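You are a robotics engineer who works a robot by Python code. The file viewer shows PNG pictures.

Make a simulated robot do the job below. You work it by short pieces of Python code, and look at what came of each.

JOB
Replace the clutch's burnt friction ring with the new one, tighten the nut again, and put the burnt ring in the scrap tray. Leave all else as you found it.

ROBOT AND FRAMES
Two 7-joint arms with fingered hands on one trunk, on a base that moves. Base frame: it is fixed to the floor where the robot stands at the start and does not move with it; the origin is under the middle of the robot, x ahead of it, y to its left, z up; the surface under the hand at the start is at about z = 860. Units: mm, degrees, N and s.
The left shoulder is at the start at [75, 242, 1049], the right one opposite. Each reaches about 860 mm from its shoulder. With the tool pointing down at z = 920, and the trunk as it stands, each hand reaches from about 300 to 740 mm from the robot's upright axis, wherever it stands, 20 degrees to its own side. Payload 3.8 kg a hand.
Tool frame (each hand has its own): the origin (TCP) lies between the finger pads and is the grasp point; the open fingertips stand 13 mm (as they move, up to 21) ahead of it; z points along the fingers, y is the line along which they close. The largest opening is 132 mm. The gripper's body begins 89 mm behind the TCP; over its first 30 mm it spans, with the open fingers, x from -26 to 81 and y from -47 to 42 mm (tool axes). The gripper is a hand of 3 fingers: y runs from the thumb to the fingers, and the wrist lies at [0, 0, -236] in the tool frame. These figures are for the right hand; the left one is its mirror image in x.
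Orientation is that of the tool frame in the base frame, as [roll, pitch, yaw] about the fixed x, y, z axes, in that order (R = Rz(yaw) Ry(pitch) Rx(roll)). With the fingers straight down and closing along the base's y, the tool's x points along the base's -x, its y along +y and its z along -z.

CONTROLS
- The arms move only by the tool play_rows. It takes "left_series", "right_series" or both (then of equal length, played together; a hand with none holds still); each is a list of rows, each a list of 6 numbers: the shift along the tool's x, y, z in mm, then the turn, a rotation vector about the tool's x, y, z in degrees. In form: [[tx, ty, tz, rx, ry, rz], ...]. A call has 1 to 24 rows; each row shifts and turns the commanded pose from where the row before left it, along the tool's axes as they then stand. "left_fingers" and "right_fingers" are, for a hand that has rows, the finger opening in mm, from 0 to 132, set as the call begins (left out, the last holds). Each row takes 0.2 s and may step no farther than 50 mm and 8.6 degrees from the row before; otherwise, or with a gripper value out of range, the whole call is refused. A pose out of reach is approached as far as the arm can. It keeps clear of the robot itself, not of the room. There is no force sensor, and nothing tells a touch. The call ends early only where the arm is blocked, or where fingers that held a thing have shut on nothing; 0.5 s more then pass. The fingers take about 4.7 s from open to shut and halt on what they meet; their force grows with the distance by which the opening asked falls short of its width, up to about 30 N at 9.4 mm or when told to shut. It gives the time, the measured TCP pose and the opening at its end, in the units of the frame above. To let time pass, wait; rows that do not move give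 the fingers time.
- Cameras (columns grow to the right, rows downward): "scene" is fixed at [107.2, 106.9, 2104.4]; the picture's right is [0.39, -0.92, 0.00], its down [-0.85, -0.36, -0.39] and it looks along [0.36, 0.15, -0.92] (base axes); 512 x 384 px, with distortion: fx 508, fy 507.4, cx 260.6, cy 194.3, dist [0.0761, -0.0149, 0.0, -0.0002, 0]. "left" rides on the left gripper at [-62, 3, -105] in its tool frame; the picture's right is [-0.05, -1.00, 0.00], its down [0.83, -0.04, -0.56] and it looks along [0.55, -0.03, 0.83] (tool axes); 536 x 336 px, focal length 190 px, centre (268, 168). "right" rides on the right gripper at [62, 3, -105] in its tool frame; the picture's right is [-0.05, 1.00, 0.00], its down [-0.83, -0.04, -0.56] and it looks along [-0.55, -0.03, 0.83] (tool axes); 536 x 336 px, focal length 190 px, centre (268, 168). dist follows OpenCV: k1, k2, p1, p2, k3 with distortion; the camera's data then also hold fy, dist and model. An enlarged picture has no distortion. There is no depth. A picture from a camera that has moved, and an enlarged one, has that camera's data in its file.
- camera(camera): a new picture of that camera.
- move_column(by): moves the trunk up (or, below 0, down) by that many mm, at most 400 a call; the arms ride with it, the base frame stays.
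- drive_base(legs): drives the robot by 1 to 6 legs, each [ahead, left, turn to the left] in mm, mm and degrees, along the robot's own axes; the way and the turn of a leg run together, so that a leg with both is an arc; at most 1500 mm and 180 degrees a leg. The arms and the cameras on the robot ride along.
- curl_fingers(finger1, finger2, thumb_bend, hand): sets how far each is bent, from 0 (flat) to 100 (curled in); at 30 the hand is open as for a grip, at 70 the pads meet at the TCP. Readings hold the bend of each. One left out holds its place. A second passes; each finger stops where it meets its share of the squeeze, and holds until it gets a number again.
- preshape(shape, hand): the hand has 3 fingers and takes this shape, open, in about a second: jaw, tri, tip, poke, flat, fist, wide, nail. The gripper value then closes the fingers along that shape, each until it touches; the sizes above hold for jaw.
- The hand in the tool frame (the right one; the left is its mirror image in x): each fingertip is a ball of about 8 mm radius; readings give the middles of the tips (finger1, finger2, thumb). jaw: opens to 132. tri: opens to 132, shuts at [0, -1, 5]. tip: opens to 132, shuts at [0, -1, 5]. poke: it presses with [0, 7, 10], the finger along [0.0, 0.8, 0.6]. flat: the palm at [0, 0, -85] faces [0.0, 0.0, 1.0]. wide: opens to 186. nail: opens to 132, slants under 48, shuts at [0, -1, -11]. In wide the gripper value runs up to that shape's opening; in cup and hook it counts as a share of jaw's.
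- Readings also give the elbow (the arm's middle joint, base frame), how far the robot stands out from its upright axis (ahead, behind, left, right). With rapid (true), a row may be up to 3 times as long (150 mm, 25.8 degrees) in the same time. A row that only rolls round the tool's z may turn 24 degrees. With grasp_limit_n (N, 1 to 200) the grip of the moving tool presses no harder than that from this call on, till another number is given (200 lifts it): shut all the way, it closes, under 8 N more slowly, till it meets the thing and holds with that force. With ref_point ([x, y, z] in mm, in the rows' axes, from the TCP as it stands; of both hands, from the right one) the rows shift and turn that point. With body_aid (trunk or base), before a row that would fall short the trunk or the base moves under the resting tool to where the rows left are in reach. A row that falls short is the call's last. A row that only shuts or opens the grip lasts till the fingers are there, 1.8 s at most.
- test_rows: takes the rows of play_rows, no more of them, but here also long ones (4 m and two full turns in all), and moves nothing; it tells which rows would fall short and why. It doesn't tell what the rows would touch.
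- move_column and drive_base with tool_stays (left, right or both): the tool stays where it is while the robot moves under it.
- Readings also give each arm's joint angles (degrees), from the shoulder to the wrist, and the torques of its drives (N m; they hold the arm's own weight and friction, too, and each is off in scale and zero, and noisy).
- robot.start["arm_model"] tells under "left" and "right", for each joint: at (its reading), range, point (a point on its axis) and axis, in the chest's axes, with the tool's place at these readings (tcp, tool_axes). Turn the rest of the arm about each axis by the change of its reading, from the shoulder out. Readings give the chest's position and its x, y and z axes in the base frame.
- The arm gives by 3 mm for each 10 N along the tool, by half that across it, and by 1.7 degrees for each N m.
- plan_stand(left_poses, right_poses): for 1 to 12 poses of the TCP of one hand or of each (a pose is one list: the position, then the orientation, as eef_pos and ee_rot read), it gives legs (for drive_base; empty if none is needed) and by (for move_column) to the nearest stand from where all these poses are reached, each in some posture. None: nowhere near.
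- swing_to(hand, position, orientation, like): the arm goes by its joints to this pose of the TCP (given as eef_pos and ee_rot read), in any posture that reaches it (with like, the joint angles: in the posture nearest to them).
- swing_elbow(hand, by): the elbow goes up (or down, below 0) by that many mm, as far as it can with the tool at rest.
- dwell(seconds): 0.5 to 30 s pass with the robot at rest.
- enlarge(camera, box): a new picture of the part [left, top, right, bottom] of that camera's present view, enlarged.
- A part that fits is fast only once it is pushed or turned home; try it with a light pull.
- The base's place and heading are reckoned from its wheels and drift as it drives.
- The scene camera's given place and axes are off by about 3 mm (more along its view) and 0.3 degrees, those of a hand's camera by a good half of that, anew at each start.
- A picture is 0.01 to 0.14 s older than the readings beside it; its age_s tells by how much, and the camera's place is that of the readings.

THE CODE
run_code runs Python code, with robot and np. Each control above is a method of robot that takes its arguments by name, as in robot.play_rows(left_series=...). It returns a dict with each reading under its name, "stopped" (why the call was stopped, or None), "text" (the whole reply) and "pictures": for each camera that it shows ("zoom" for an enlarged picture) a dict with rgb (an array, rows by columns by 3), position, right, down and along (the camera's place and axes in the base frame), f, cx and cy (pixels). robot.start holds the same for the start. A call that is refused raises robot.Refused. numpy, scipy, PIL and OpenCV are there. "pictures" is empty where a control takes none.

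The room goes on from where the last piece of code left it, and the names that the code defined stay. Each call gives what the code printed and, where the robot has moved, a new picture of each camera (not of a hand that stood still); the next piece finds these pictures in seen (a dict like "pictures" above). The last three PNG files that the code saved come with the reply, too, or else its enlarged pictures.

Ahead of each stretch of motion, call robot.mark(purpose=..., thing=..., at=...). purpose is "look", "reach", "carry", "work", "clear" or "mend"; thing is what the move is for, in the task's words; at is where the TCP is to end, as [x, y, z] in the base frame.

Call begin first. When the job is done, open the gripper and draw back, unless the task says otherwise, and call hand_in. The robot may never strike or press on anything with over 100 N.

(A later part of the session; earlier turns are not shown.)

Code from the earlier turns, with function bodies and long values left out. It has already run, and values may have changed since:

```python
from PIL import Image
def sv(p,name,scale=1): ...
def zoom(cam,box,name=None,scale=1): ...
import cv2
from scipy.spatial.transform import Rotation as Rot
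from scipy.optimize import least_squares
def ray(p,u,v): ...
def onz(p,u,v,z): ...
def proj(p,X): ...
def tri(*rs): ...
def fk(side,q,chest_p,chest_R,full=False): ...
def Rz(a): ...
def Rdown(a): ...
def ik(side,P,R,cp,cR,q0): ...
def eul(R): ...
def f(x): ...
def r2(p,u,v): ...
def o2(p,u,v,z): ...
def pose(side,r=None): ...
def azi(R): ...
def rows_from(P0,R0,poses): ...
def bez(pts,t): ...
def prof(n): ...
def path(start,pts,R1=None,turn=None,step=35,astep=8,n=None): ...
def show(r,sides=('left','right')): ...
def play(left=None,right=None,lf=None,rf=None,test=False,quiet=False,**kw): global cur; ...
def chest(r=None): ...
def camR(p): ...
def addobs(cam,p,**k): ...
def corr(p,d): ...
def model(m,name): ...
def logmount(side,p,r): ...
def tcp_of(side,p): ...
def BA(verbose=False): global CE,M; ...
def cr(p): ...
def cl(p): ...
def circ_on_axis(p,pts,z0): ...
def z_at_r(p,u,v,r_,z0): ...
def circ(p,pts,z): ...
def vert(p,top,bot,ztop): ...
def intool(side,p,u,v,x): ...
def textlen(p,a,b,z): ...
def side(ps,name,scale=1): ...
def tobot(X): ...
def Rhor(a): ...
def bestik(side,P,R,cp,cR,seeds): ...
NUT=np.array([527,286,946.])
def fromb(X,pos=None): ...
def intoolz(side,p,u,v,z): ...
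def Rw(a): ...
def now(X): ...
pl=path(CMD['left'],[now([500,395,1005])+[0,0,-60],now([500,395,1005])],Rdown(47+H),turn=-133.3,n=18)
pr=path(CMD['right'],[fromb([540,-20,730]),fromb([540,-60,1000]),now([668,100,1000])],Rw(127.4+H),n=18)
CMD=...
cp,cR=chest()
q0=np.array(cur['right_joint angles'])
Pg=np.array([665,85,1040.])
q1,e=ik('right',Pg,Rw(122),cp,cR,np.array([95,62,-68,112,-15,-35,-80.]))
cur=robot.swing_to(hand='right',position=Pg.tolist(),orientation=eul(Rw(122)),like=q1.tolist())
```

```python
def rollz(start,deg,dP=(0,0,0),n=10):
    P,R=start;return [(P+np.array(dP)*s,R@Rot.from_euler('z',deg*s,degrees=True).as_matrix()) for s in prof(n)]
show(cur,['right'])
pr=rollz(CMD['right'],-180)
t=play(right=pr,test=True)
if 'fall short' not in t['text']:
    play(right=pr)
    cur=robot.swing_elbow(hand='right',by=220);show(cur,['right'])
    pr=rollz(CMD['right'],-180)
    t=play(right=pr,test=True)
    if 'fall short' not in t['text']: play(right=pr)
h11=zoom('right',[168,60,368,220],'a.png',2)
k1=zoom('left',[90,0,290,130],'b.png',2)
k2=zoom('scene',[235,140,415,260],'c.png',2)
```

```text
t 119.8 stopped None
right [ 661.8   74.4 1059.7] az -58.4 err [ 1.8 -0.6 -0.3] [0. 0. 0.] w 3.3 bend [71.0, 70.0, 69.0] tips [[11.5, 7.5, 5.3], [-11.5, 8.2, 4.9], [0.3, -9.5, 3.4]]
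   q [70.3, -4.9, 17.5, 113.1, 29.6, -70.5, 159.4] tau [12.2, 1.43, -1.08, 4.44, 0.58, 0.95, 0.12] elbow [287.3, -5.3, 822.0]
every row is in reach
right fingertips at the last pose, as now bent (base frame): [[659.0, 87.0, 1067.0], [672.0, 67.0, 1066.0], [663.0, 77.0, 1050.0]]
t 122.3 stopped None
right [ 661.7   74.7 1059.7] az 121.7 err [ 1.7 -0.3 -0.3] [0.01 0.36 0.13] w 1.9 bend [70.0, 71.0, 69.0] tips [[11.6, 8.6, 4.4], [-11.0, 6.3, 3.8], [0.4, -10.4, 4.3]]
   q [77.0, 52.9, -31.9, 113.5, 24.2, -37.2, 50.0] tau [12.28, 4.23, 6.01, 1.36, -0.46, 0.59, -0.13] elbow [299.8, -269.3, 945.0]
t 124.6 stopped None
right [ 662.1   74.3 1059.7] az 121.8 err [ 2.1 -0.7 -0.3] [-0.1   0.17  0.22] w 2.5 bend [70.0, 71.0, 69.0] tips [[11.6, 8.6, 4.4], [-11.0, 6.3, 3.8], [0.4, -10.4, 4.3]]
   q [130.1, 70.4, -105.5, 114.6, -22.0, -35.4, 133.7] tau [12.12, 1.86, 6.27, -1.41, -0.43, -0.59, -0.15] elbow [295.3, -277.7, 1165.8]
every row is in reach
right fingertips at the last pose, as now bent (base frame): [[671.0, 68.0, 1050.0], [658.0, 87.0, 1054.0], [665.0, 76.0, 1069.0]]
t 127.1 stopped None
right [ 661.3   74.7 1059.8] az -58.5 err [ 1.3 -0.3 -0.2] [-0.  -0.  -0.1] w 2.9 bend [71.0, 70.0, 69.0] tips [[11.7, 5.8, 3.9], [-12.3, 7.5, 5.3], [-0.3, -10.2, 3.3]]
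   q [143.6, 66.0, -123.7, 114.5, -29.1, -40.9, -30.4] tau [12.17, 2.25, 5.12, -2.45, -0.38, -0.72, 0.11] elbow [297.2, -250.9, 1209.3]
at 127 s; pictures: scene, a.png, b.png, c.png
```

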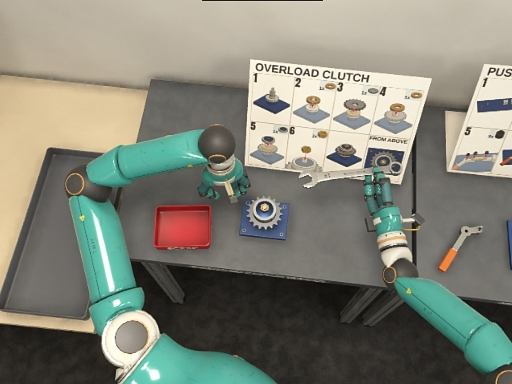

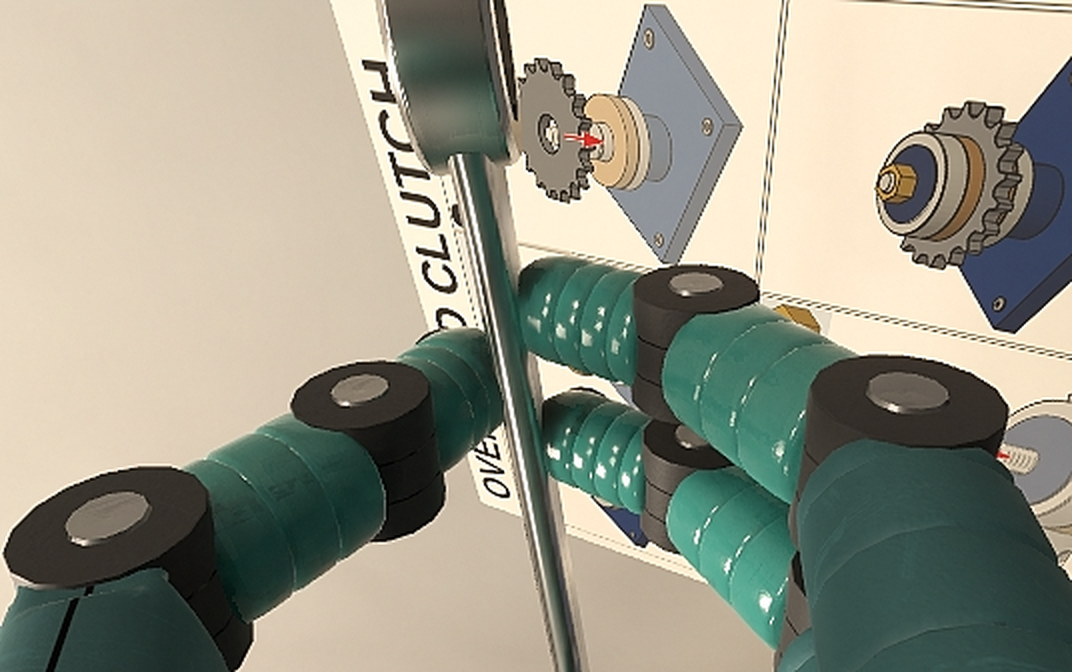

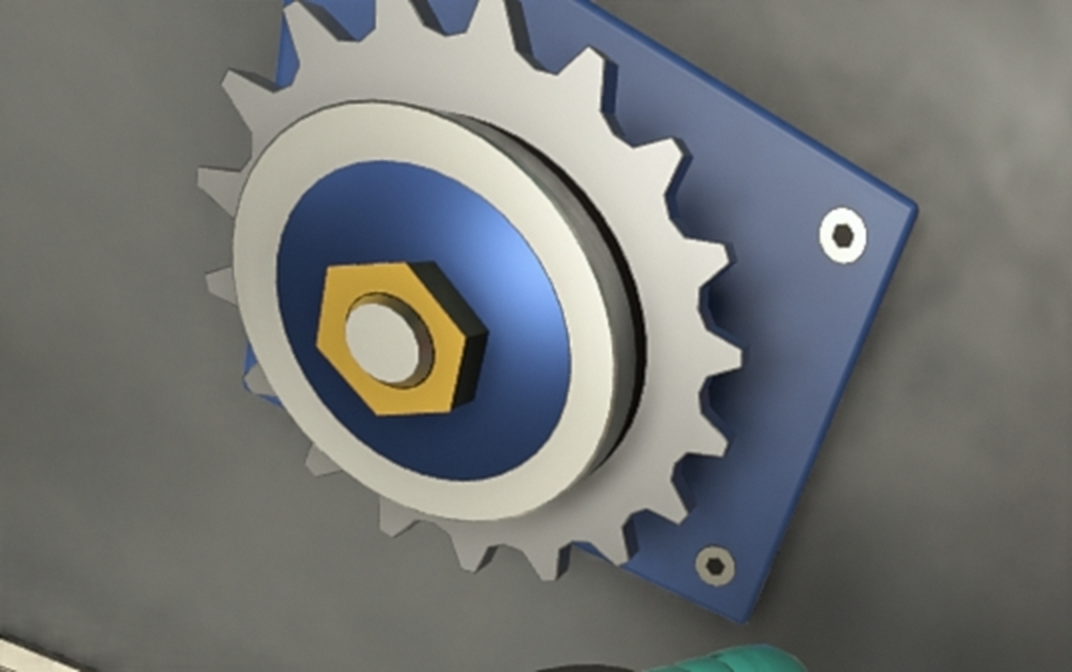

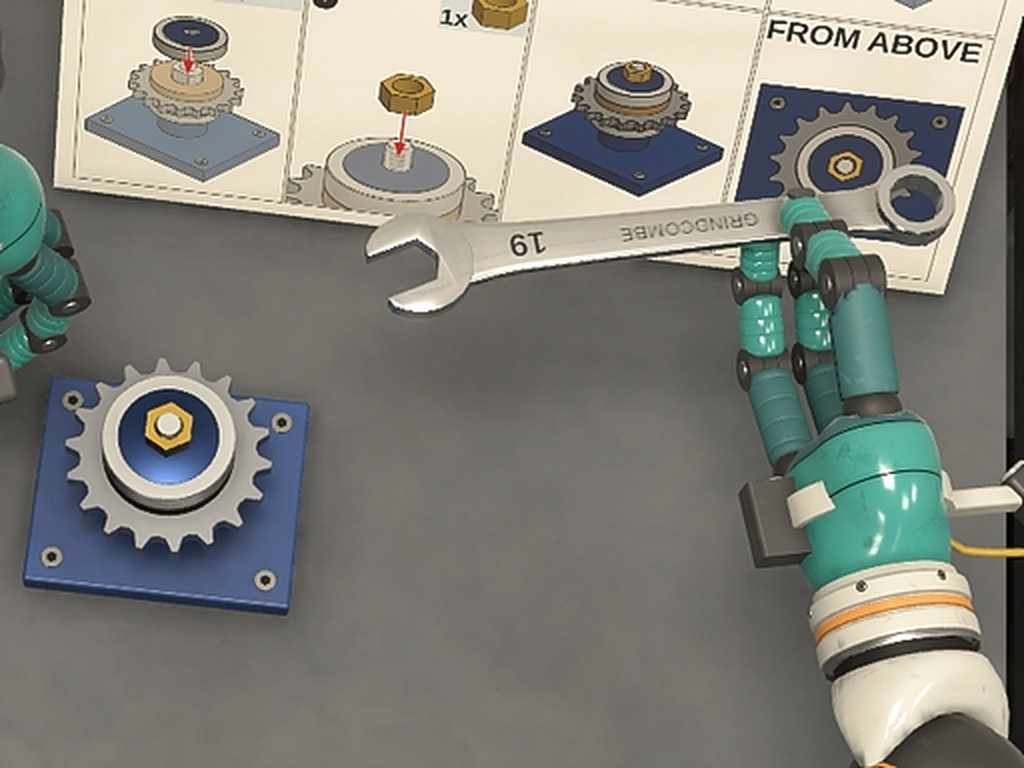

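```python
M0=M.copy();CE0={k:v.copy() for k,v in CE.items()}
def locate(p,obs,free_z=True):
    def f(x):
        m=M0.copy();m[0],m[1],m[2]=x[:3];m[7]=x[4];m[[3,6,8]]+=x[3]
        return np.r_[np.concatenate([proj(p,model(m,k))[0]*2-v for k,v in obs.items()]),x[3]/.7,(x[4]-x[2])*1e-3]
    s=least_squares(f,[527,286,17,0,17]);return s.x,s.fun
x,fun=locate(cl(k1),dict(stud=(382.5,343),FL=(843,235),BL=(715,566),n3=(407,263),n2=(465,334),n1=(450,411),n0=(376,416),n5=(317,344),n4=(328,266)));print(x,fun)
C=x[:2].copy();NA=x[4]
g1=zoom('right',[205,20,305,110],'a.png',2)
g2=zoom('right',[235,235,335,305],'b.png',2)
def jawfit(p,pts,z):
    Q={k:o2(p,*v,z) for k,v in pts.items()};m0=(Q['l0']+Q['r0'])/2;m1=(Q['l1']+Q['r1'])/2;d=(m1-m0)/np.linalg.norm(m1-m0)
    return m0+5.6*d,np.degrees(np.arctan2(d[1],d[0])),np.linalg.norm(Q['l0']-Q['r0']),np.linalg.norm(Q['l1']-Q['r1'])
SOFF=np.r_[C,953.65]-o2(k2,168,425,953.65);print(SOFF)
def cs(p):
    q=dict(p);q['position']=np.array(p['position'])+SOFF;return q
J=jawfit(cs(k2),dict(l0=(417,237),r0=(436,277),l1=(367,258),r1=(390,299)),1064);print(J)
Pr_,Rr_=tcp_of('right',g1);print(Pr_,Rr_.T@(J[0]-Pr_),Rr_.T@(o2(cs(k2),916,200,1068)-Pr_))
```

```text
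[524.42 285.27  16.92   0.09  16.85] [-0.29 -0.23  1.08  0.38  0.8  -0.38 -1.89 -0.57 -0.26  2.97 -1.24 -1.07  1.6  -2.54  0.28  0.64  0.63  0.61  0.13 -0.  ]
[-6.5   9.15 -0.  ]
(array([ 585.05,  206.47, 1064.  ]), np.float64(138.80674449256526), np.float64(18.68380109176398), np.float64(19.638294342715362))
[ 662.05   75.31 1059.78] [-151.89    8.47    2.71] [ 48.17 -12.28  -1.58]
at 127 s; pictures: a.png, b.png
```

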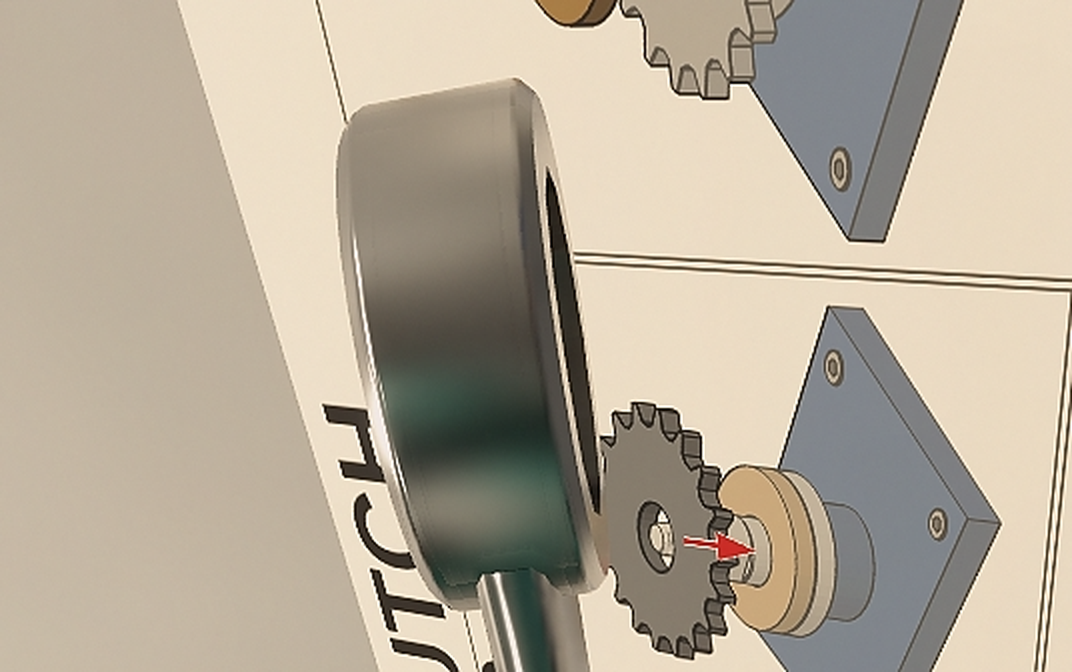

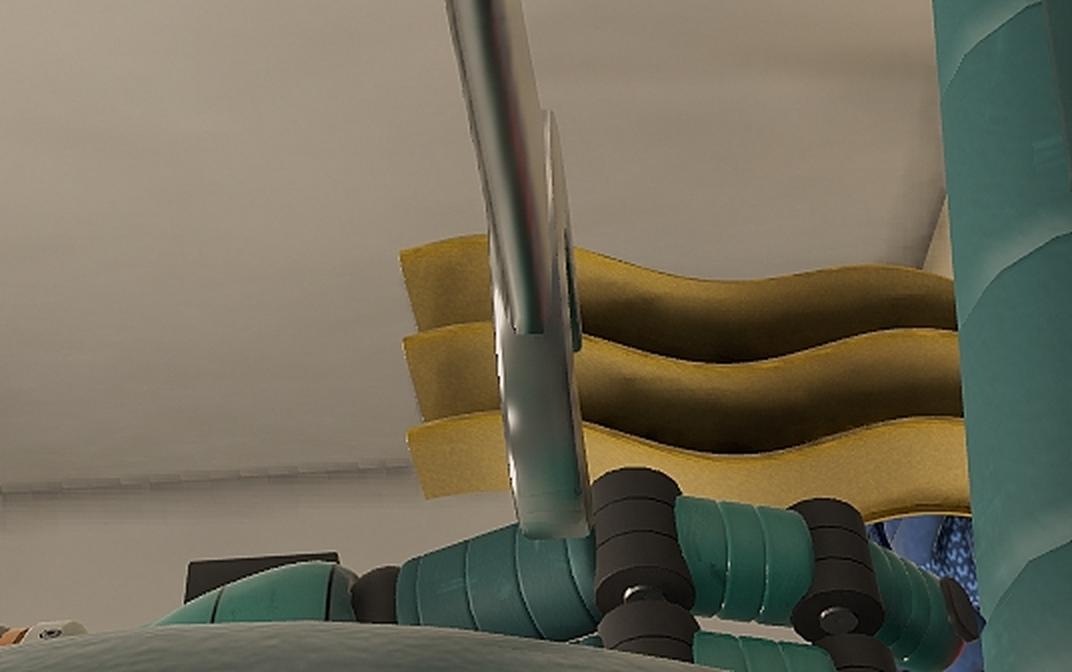

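```python
A=intoolz('right',g1,438,94,0);B=intoolz('right',g2,554,537,-15);print(A,B,np.linalg.norm(intoolz('right',g2,520,535,-15)-intoolz('right',g2,588,535,-15)))
PITCH=np.degrees(np.arctan2(B[1]-A[1],A[0]-B[0]));print(PITCH)
JT=np.array([-151.6,A[1]+(B[1]-A[1])*(A[0]+151.6)/(A[0]-B[0]),2.7]);JA=15.5+ (np.degrees(np.arctan2(*(J[0]-o2(cs(k2),916,200,1066))[1::-1]))-121.55)
print(JT,JA,J[1]-121.55)
JA=16.3
def Rwp(a): return Rhor(a)@Rot.from_euler('z',PITCH,degrees=True).as_matrix()
def wpose(jd,back=0,z=946.3,lat=0):
    R=Rwp(jd-JA);S=np.r_[C,z]+Rz(jd)@np.array([-back,lat,0]);return S-R@JT,R
robot.mark(purpose='carry',thing='wrench (onto the nut)',at=wpose(NA+120)[0].tolist())
P,R=wpose(NA+120,35)
pr=path(CMD['right'],[wpose(NA+120,80,950)[0],P],R,step=25)
t=play(right=pr+[wpose(NA+120)]+[wpose(NA+120+k) for k in (10,20,30,40)],test=True)
if 'fall short' not in t['text']: play(right=pr)
def views():
    a=zoom('left',[60,0,220,110],'a.png',2);b=zoom('scene',[236,178,322,242],'b.png',2);c=zoom('right',[235,245,335,308],'c.png',2);return a,b,c
va,vb,vc=views()
```

```text
[63.23 -7.36  0.  ] [-152.71   13.54  -15.  ] 7.205471977349409
5.528010374715622
[-151.6    13.43    2.7 ] 14.428422339607224 17.25674449256526
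every row is in reach
right fingertips at the last pose, as now bent (base frame): [[680.0, 232.0, 937.0], [657.0, 241.0, 938.0], [669.0, 234.0, 954.0]]
t 129.1 stopped None
right [626.4 127.8 944.4] az -59.0 err [ 1.41 -1.1  -0.67] [-0.25 -0.03  0.46] w 3.1 bend [71.0, 70.0, 69.0] tips [[11.7, 5.8, 3.9], [-12.3, 7.5, 5.3], [-0.3, -10.2, 3.3]]
   q [129.1, 53.0, -122.5, 116.6, -31.2, -61.2, -34.5] tau [13.35, 2.55, 5.15, -1.31, -0.53, -0.78, 0.15] elbow [356.3, -208.7, 1143.3]
at 129 s; pictures: scene, right, a.png, b.png, c.png
```

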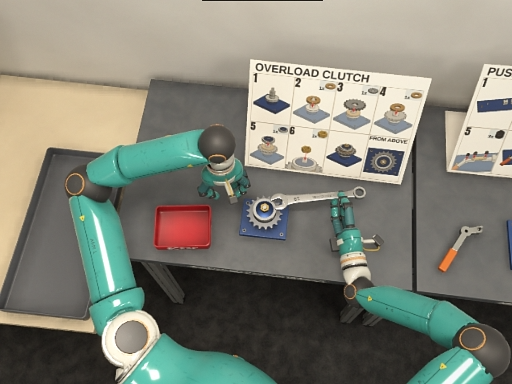

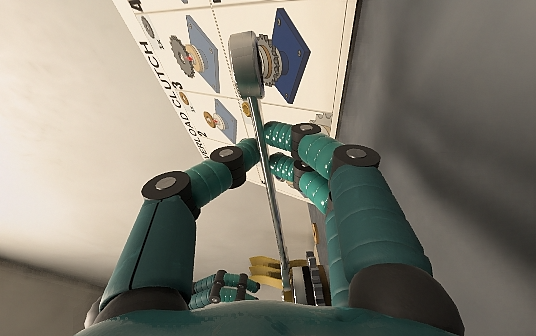

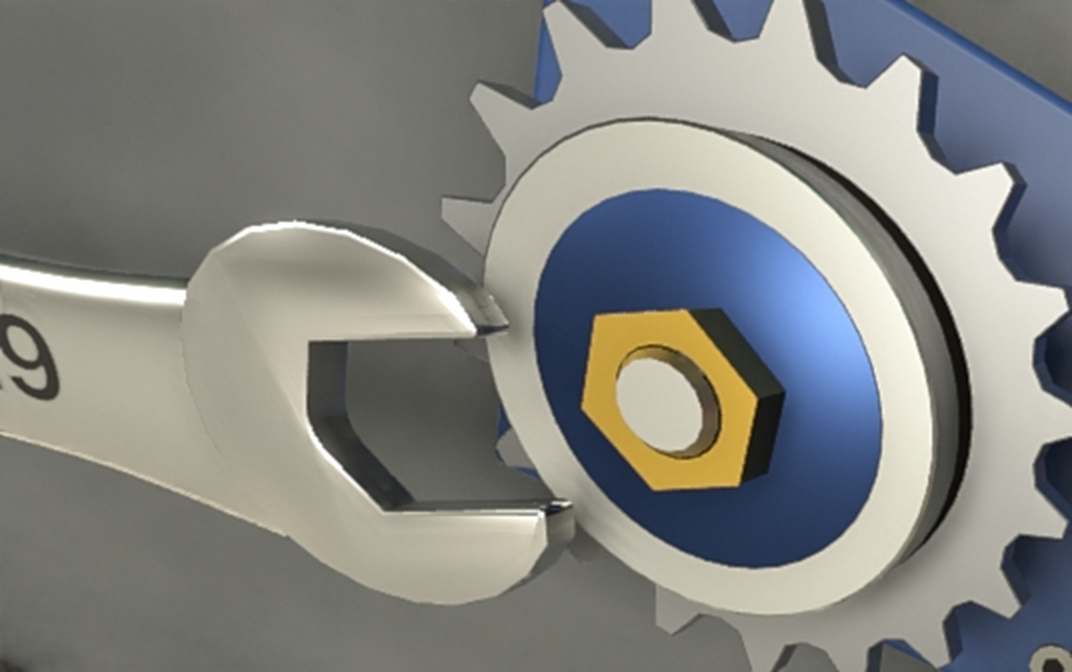

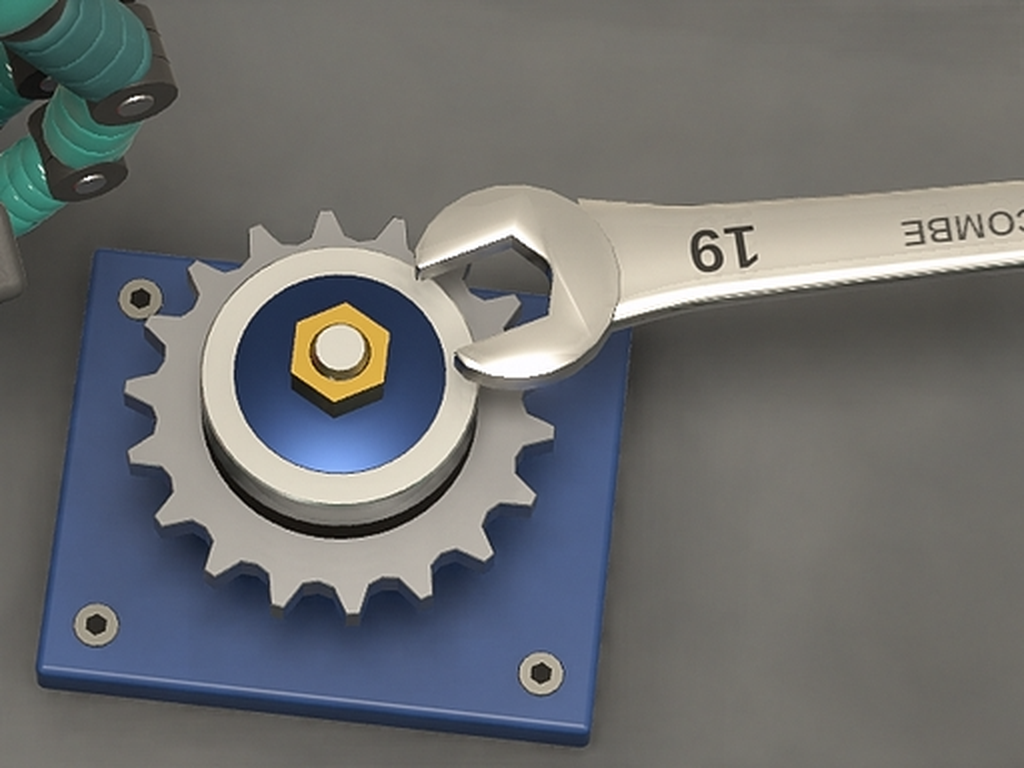

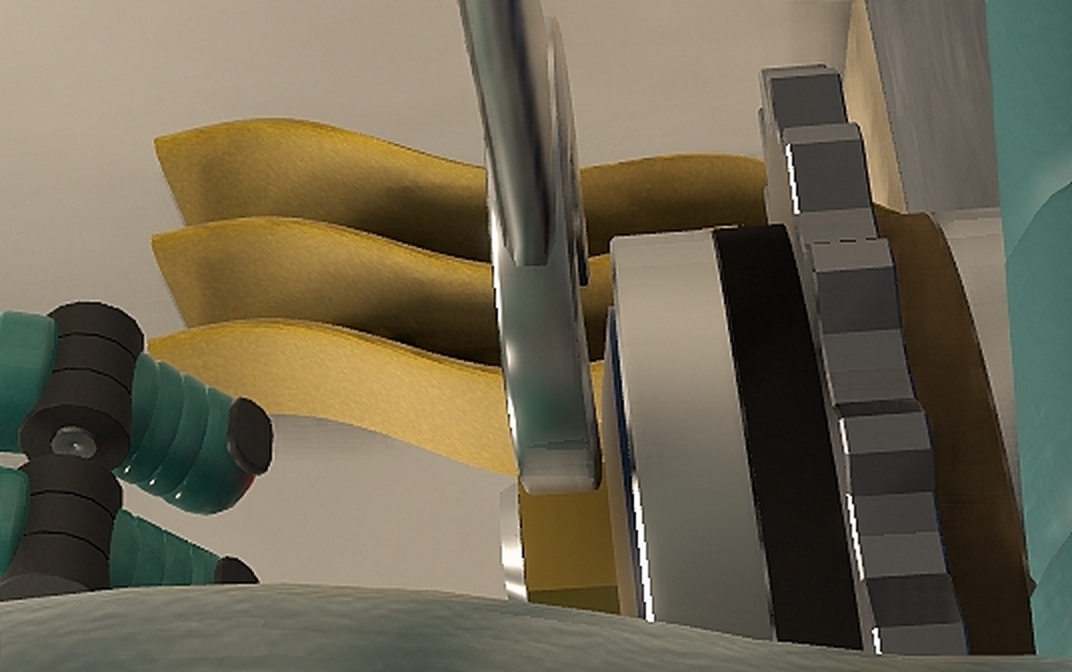

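```python
def jaw3(pa,A,sa,pb,B,sb,jd):
    """jaw corners in left (A) and scene (B) pictures; sa, sb = stud top pixel in each. Returns seat rel. to the axis in jaw axes."""
    pa=cl(pa);S=np.r_[C,953.7]
    pa=dict(pa);pa['position']=pa['position']+S-o2(pa,*sa,953.7)
    pb=dict(pb);pb['position']=pb['position']+S-o2(pb,*sb,953.7)
    Q={}
    for k in A:
        X,e=tri(r2(pa,*A[k]),r2(pb,*B[k]));Q[k]=Rz(-jd)@(X-np.r_[C,0]);print(k,Q[k],e)
    for p,D in((pa,A),(pb,B)):
        z=np.mean([q[2] for q in Q.values()]);j=jawfit(p,D,z);print('seat',Rz(-jd)@(j[0]-np.r_[C,0]),'dir',round(j[1],2),'w',round(j[2],2),round(j[3],2))
    return Q
Q=jaw3(va,dict(l0=(386,511),r0=(309,341),l1=(543,511),r1=(474,335)),(659,405),vb,dict(l0=(511,233),r0=(549,316),l1=(417,270),r1=(455,356)),(341,346),NA+120)
print(tcp_of('right',vc)[0]-CMD['right'][0])
```

```text
l0 [-43.43 -10.85 948.16] [0.14, 0.14]
r0 [-43.06   8.81 948.18] [0.52, 0.52]
l1 [-22.39 -11.49 948.18] [0.47, 0.47]
r1 [-21.93   8.79 948.45] [0.92, 0.92]
seat [-37.83  -1.45 948.24] dir 135.15 w 19.36 19.99
seat [-37.46  -0.7  948.24] dir 136.69 w 20.0 20.56
[1.64 0.31 0.09]
at 129 s; pictures: none, as the robot has not moved
```

```python
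def about(ps,c,deg,dP=(0,0,0)):
    P,R=ps;c=np.r_[c[:2],0.];return c+Rz(deg)@(P-c)+np.array(dP),Rz(deg)@R
JD=NA+120
seat=np.r_[C,0]+Rz(JD)@np.array([-37.6,-1.15,0])
P,R=about(CMD['right'],seat,0.9,Rz(JD)@np.array([15,1.15,1.7]))
play(right=path(CMD['right'],[P],R,n=3))
va,vb,vc=views()
```

```text
t 130.6 stopped None
right [616.7 138.6 947.3] az -58.6 err [ 1.39 -0.87  0.53] [ 0.2   0.   -0.06] w 3.1 bend [71.0, 70.0, 69.0] tips [[11.7, 5.8, 3.9], [-12.3, 7.5, 5.3], [-0.3, -10.2, 3.3]]
   q [129.3, 52.1, -121.7, 118.3, -29.8, -62.7, -35.9] tau [13.4, 1.85, 4.5, 0.36, -0.81, -0.42, 0.05] elbow [358.9, -201.9, 1146.5]
at 131 s; pictures: scene, right, a.png, b.png, c.png
```

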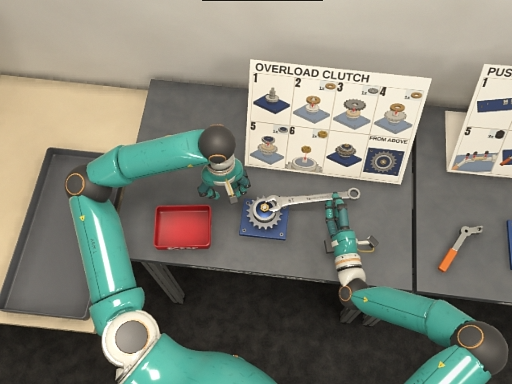

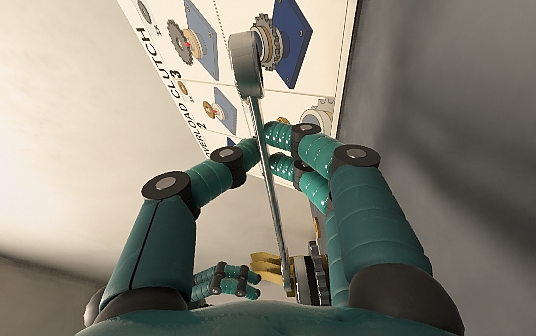

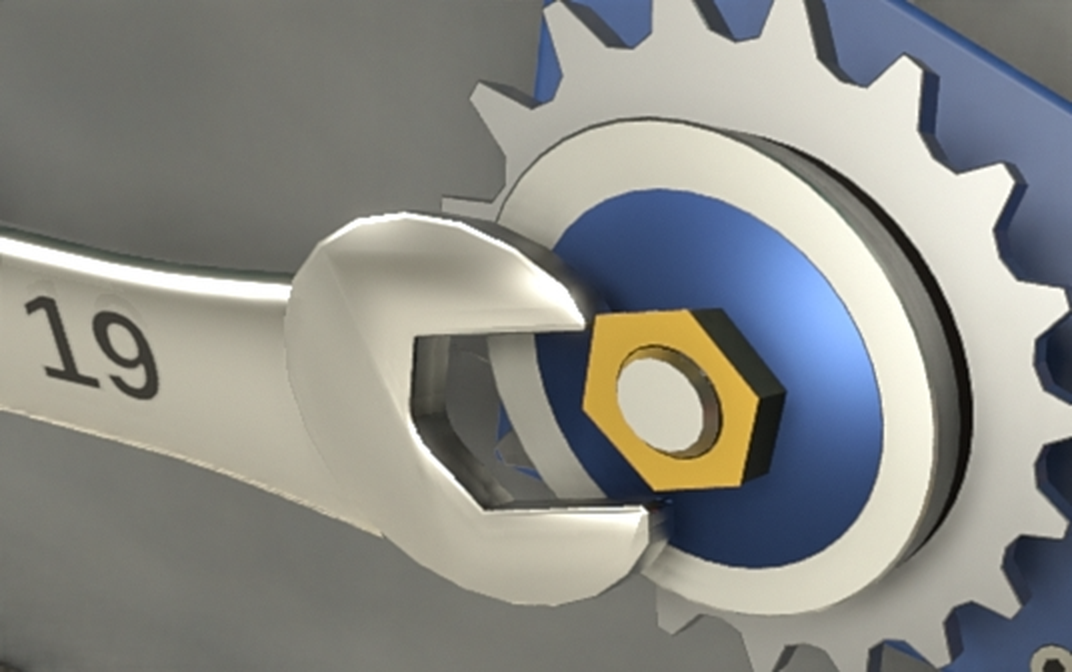

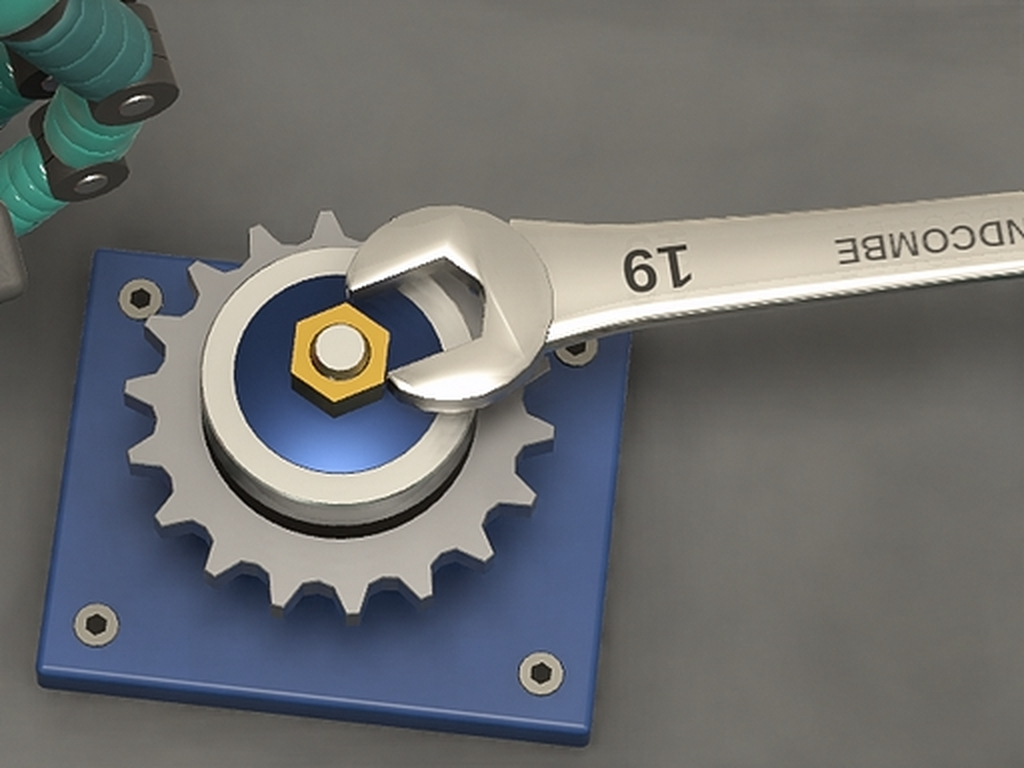

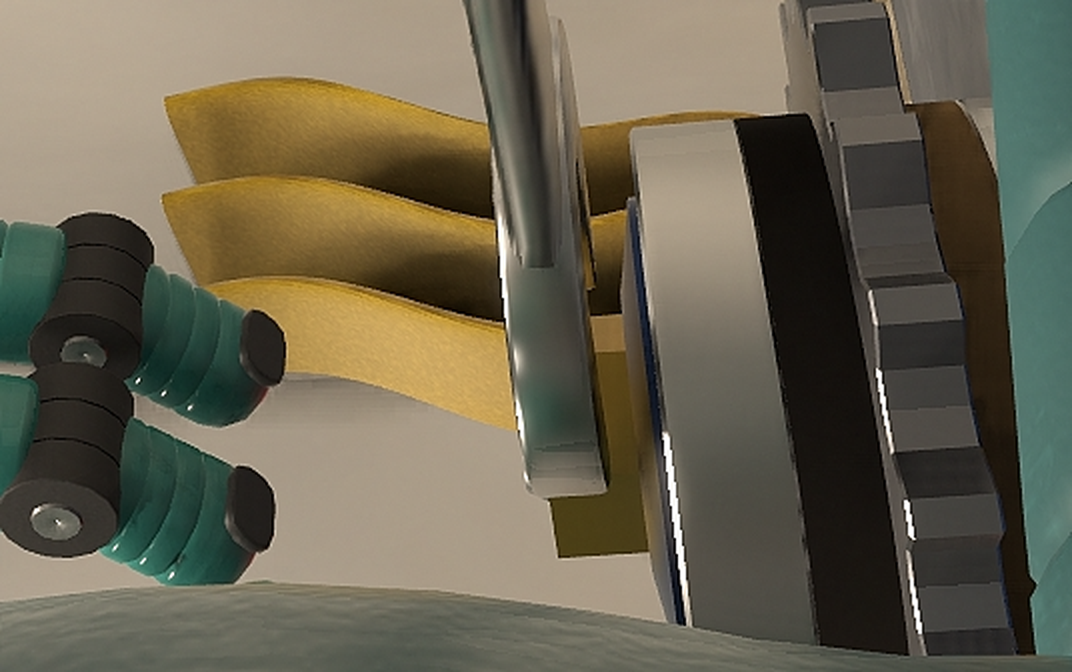

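```python
def anchor(p,uv,z=953.7):
    q=dict(p);q['position']=np.array(q['position'])+np.r_[C,z]-o2(p,*uv,z);return q
def rect(p,z,az,c=None,x=(-45,20),y=(-22,22),s=14,grid=None,circles=(),hexa=None):
    c=C if c is None else c
    W=int((x[1]-x[0])*s);Hh=int((y[1]-y[0])*s)
    X,Y=np.meshgrid(x[0]+(np.arange(W)+.5)/s,y[1]-(np.arange(Hh)+.5)/s)
    Pw=np.stack([X.ravel(),Y.ravel(),0*X.ravel()],1)@Rz(az).T+np.r_[c[:2],z]
    uv=proj(p,Pw).astype(np.float32)-0.5
    im=cv2.remap(np.asarray(p['rgb']).astype(np.uint8),uv[:,0].reshape(Hh,W),uv[:,1].reshape(Hh,W),cv2.INTER_CUBIC)
    px=lambda a,b:(int(round(((a-x[0])*s-.5)*16)),int(round(((y[1]-b)*s-.5)*16)))
    for g in grid or []: cv2.line(im,px(x[0],g),px(x[1],g),(255,0,0),1,cv2.LINE_AA,4)
    for r_ in circles: cv2.circle(im,px(0,0),int(r_*s*16),(255,0,0),1,cv2.LINE_AA,4)
    if hexa is not None:
        pts=np.array([px(10.97*np.cos(np.radians(hexa-az+60*k)),10.97*np.sin(np.radians(hexa-az+60*k))) for k in range(6)],np.int32);cv2.polylines(im,[pts],True,(0,255,0),1,cv2.LINE_AA,4)
    for a in range(int(np.ceil(x[0]/5))*5,int(x[1])+1,5): cv2.line(im,px(a,-.5 if a%10 else -1),px(a,.5 if a%10 else 1),(0,255,255),1,cv2.LINE_AA,4)
    return im
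def svim(ims,name,ax=0): Image.fromarray(np.concatenate(ims,ax)).save(name)
pa=anchor(cl(va),(659.5,405));pb=anchor(vb,(341,346))
svim([rect(pa,951.1,JD,grid=[-9.5,9.5],hexa=NA)],'a.png');svim([rect(pb,951.1,JD,grid=[-9.5,9.5],hexa=NA)],'b.png')
Q=jaw3(va,dict(l0=(485,510),r0=(414,336),l1=(644,508),r1=(584,329)),(659.5,405),vb,dict(l0=(444,255),r0=(483,338),l1=(349,291),r1=(389,379)),(341,346),JD)
```

```text
l0 [-28.12 -10.85 951.26] [0.16, 0.16]
r0 [-28.09   8.73 950.82] [0.47, 0.47]
l1 [ -6.9  -11.31 952.02] [0.29, 0.29]
r1 [ -7.12   8.75 950.51] [0.85, 0.85]
seat [-22.67  -1.44 951.15] dir 135.6 w 19.38 19.84
seat [-22.31  -0.76 951.15] dir 136.58 w 20.0 21.04
at 131 s; pictures: a.png, b.png
```

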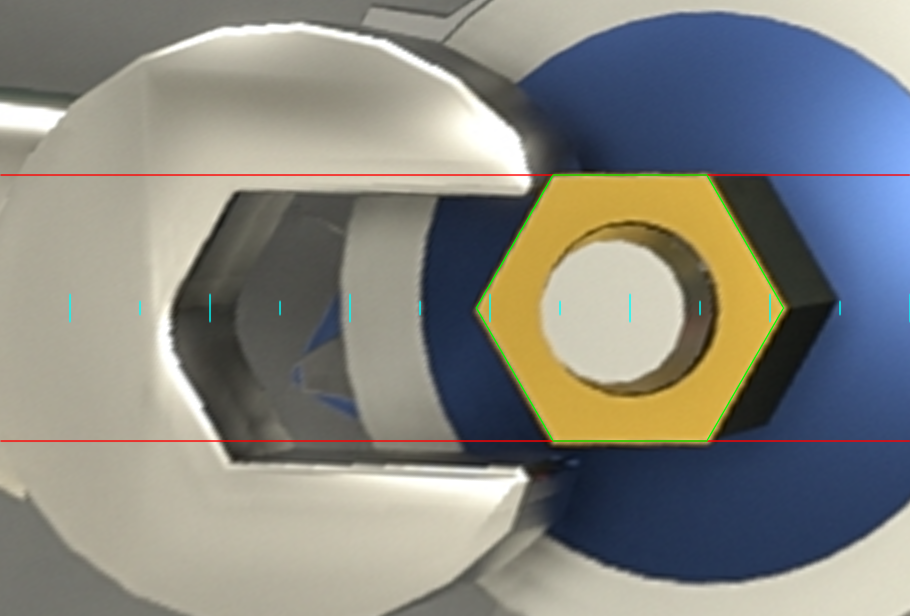

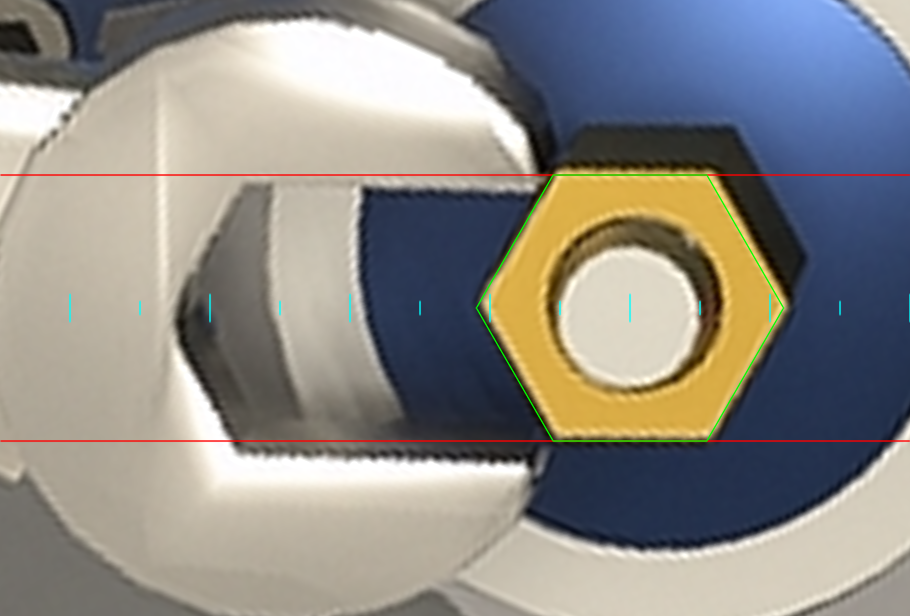

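```python
seat=np.r_[C,0]+Rz(JD)@np.array([-22.5,-1.4,0])
play(right=[about(CMD['right'],seat,0.6,Rz(JD)@np.array([0.8,1.6,-0.7]))])
def rviews(jd,hexa,z=950.6):
    global va,vb,vc
    va=zoom('left',[60,0,220,110]);vb=zoom('scene',[236,178,322,242]);vc=zoom('right',[235,245,335,308],'c.png',2)
    svim([rect(anchor(cl(va),(659.5,405)),z,jd,grid=[-9.5,9.5],hexa=hexa)],'a.png');svim([rect(anchor(vb,(341,346)),z,jd,grid=[-9.5,9.5],hexa=hexa)],'b.png')
rviews(JD,NA)
```

```text
t 132.0 stopped None
right [615.5 138.5 946.1] az -58.2 err [ 0.49 -1.13  0.03] [ 0.06  0.04 -0.25] w 3.1 bend [71.0, 70.0, 69.0] tips [[11.7, 5.8, 3.9], [-12.3, 7.5, 5.3], [-0.3, -10.2, 3.3]]
   q [129.1, 52.4, -121.9, 118.2, -30.8, -62.2, -35.6] tau [12.12, 3.13, 4.86, -1.11, -0.62, -0.68, 0.1] elbow [358.1, -205.9, 1145.6]
at 132 s; pictures: scene, c.png, a.png, b.png
```

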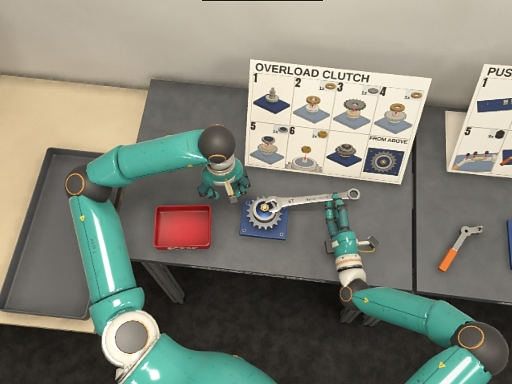

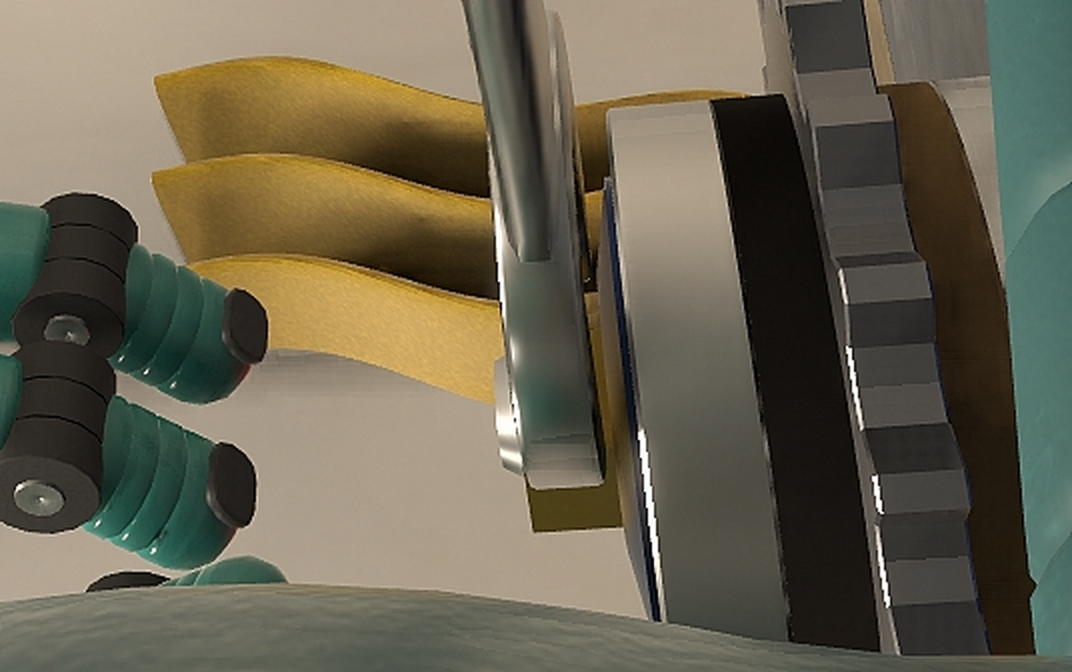

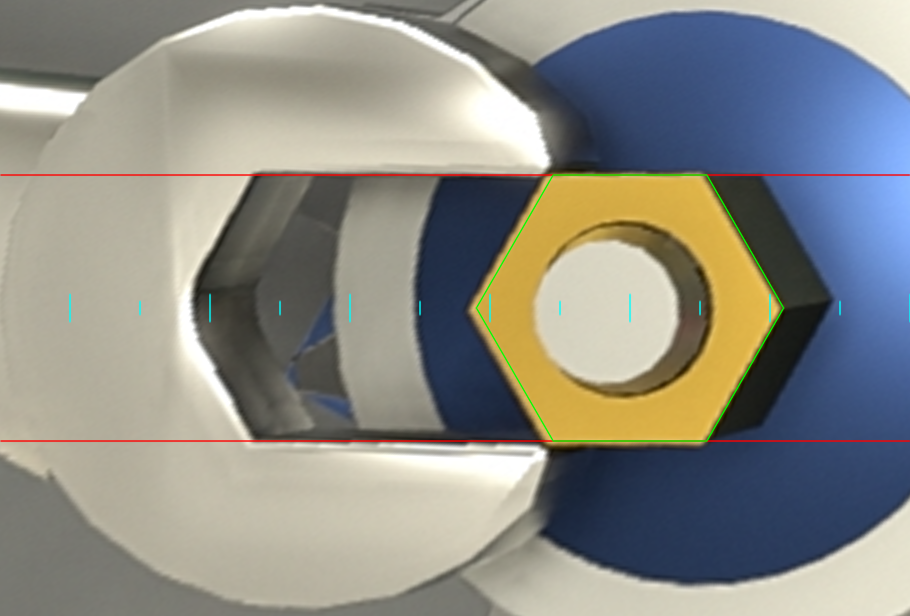

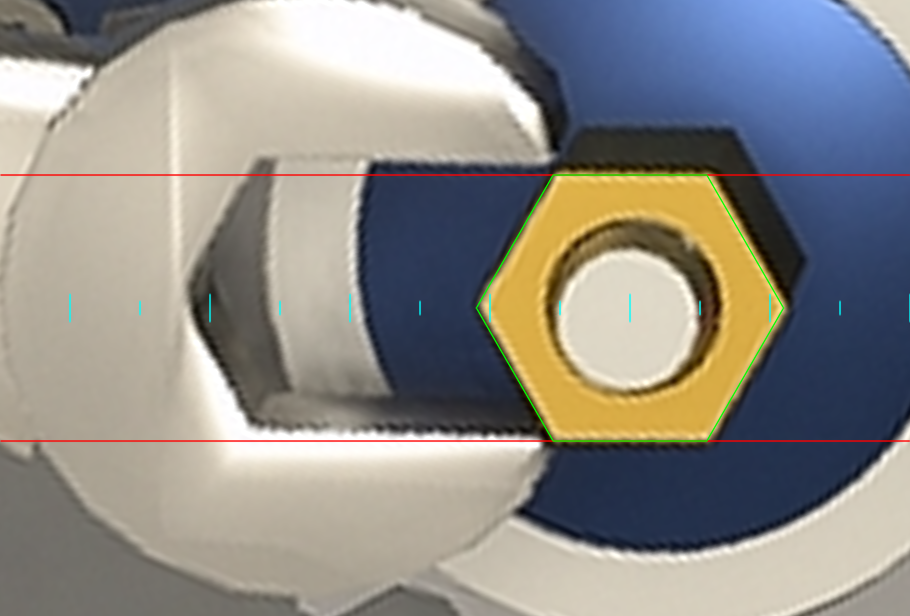

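```python
P,R=CMD['right']
play(right=[(P+Rz(JD)@np.array([a,0,0]),R) for a in (2,5,9,14,18,21)])
rviews(JD,NA)
h12=zoom('right',[168,60,368,220])
tau0=np.array(cur['right_joint torques'])
```

```text
t 133.5 stopped None
right [599.9 152.1 945.8] az -58.3 err [ 0.21 -1.89 -0.27] [ 0.09  0.18 -0.34] w 2.7 bend [71.0, 70.0, 69.0] tips [[11.7, 5.8, 3.9], [-12.3, 7.5, 5.3], [-0.3, -10.2, 3.3]]
   q [130.2, 50.2, -122.0, 120.7, -28.1, -66.0, -37.3] tau [12.25, 1.66, 4.96, 0.72, -0.99, -0.39, 0.06] elbow [362.3, -190.2, 1145.6]
at 133 s; pictures: scene, right, c.png, a.png, b.png
```

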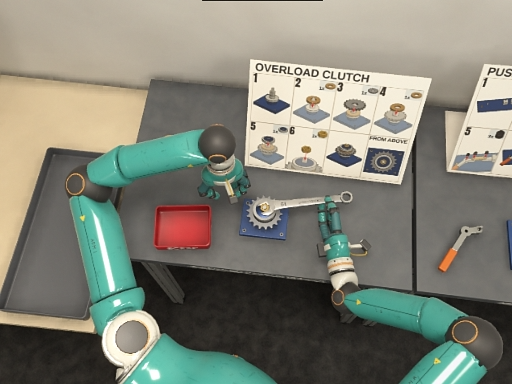

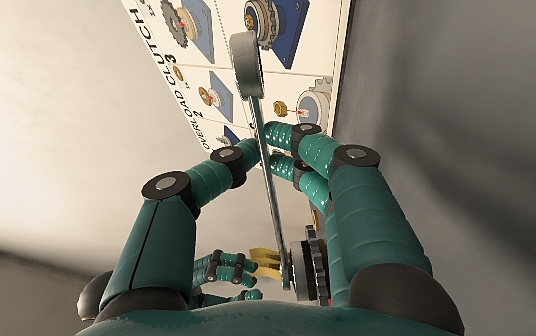

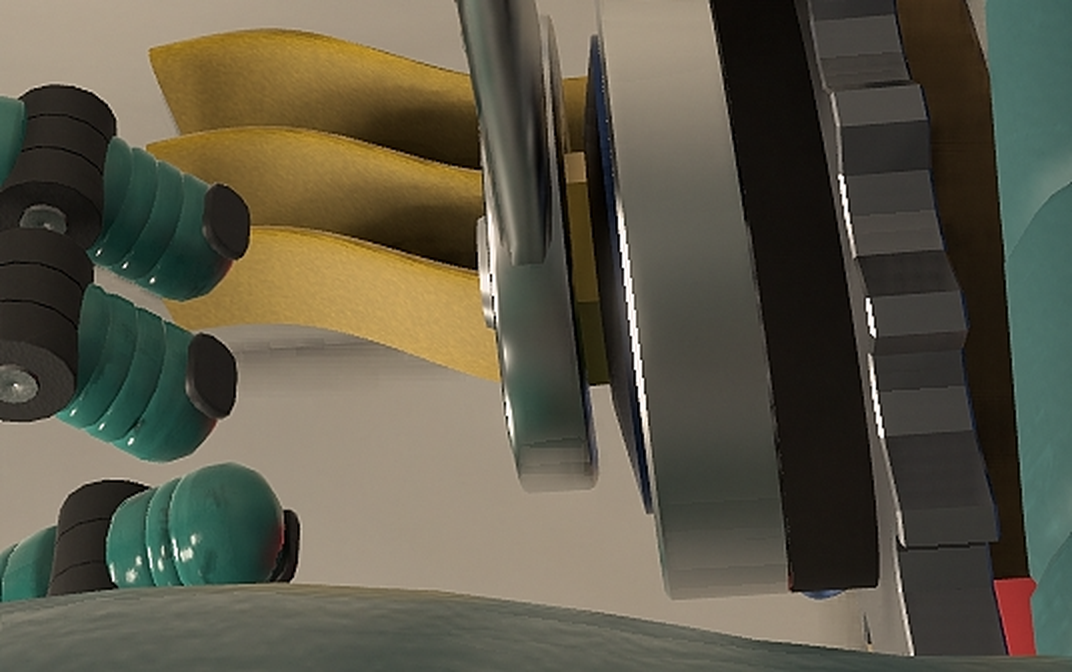

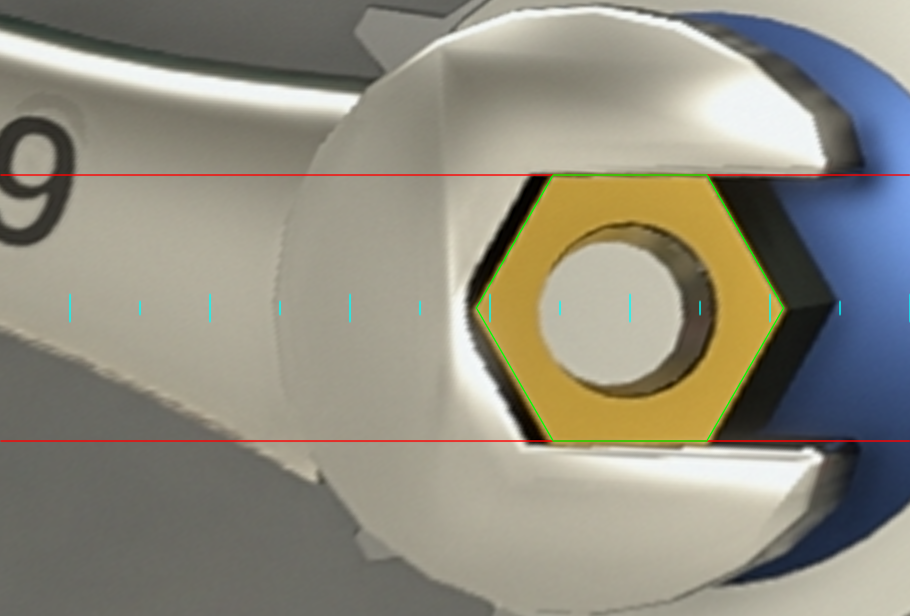

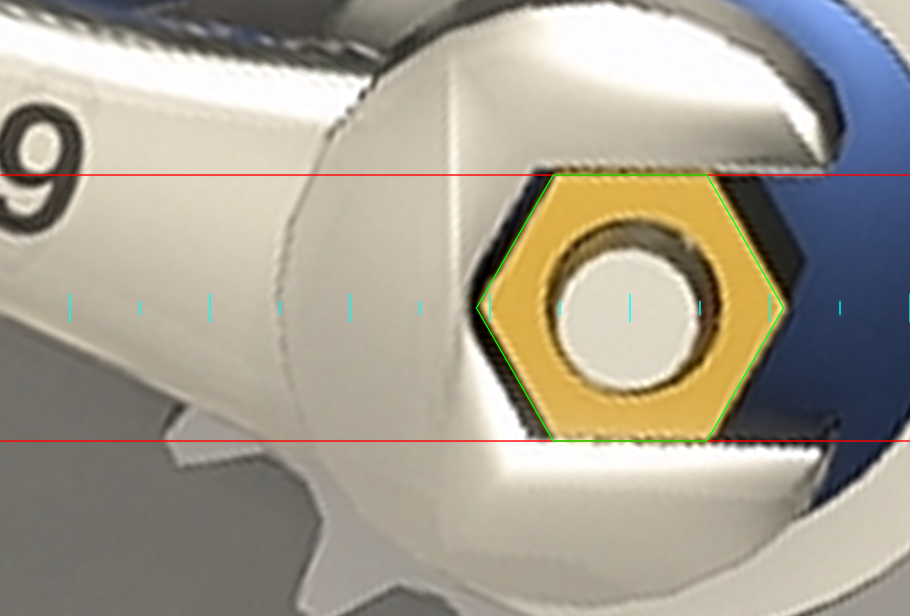

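```python
SEAT0=CMD['right']
robot.mark(purpose='work',thing='nut (loosen with the wrench)',at=about(SEAT0,C,40)[0].tolist())
def force(side,tau_ref):
    cp,cR=chest();P,R,pts,axs=fk(side,cur[side+'_joint angles'],cp,cR,True)
    Jv=np.cross(axs,P-pts)/1000;w=np.array([1/.8,1/.8,1/.5,1/.7,1/.2,1/.2,1/.2])
    F=np.linalg.lstsq(Jv*w[:,None],(np.array(cur[side+'_joint torques'])-tau_ref)*w,rcond=None)[0];return R.T@F
play(right=[about(SEAT0,C,a) for a in (1.5,3,4,5)])
print('F tool',force('right',tau0))
rviews(JD,NA)
h13=zoom('right',[168,60,368,220]);side([h12,h13],'c.png')
g=zoom('scene',[300,165,386,229],'b.png',2)
```

```text
t 134.5 stopped None
right [611.5 159.1 945.5] az -53.0 err [ 0.66 -1.95 -0.57] [ 0.04 -0.1  -0.06] w 3.1 bend [71.0, 70.0, 69.0] tips [[11.7, 5.8, 3.9], [-12.3, 7.5, 5.3], [-0.3, -10.2, 3.3]]
   q [129.6, 51.5, -121.8, 116.5, -34.8, -58.1, -32.8] tau [13.09, 2.3, 5.3, -0.19, -0.94, -0.48, 0.19] elbow [361.5, -197.1, 1143.7]
F tool [ 0.71 -0.43  2.61]
at 135 s; pictures: scene, right, a.png, c.png, b.png
```

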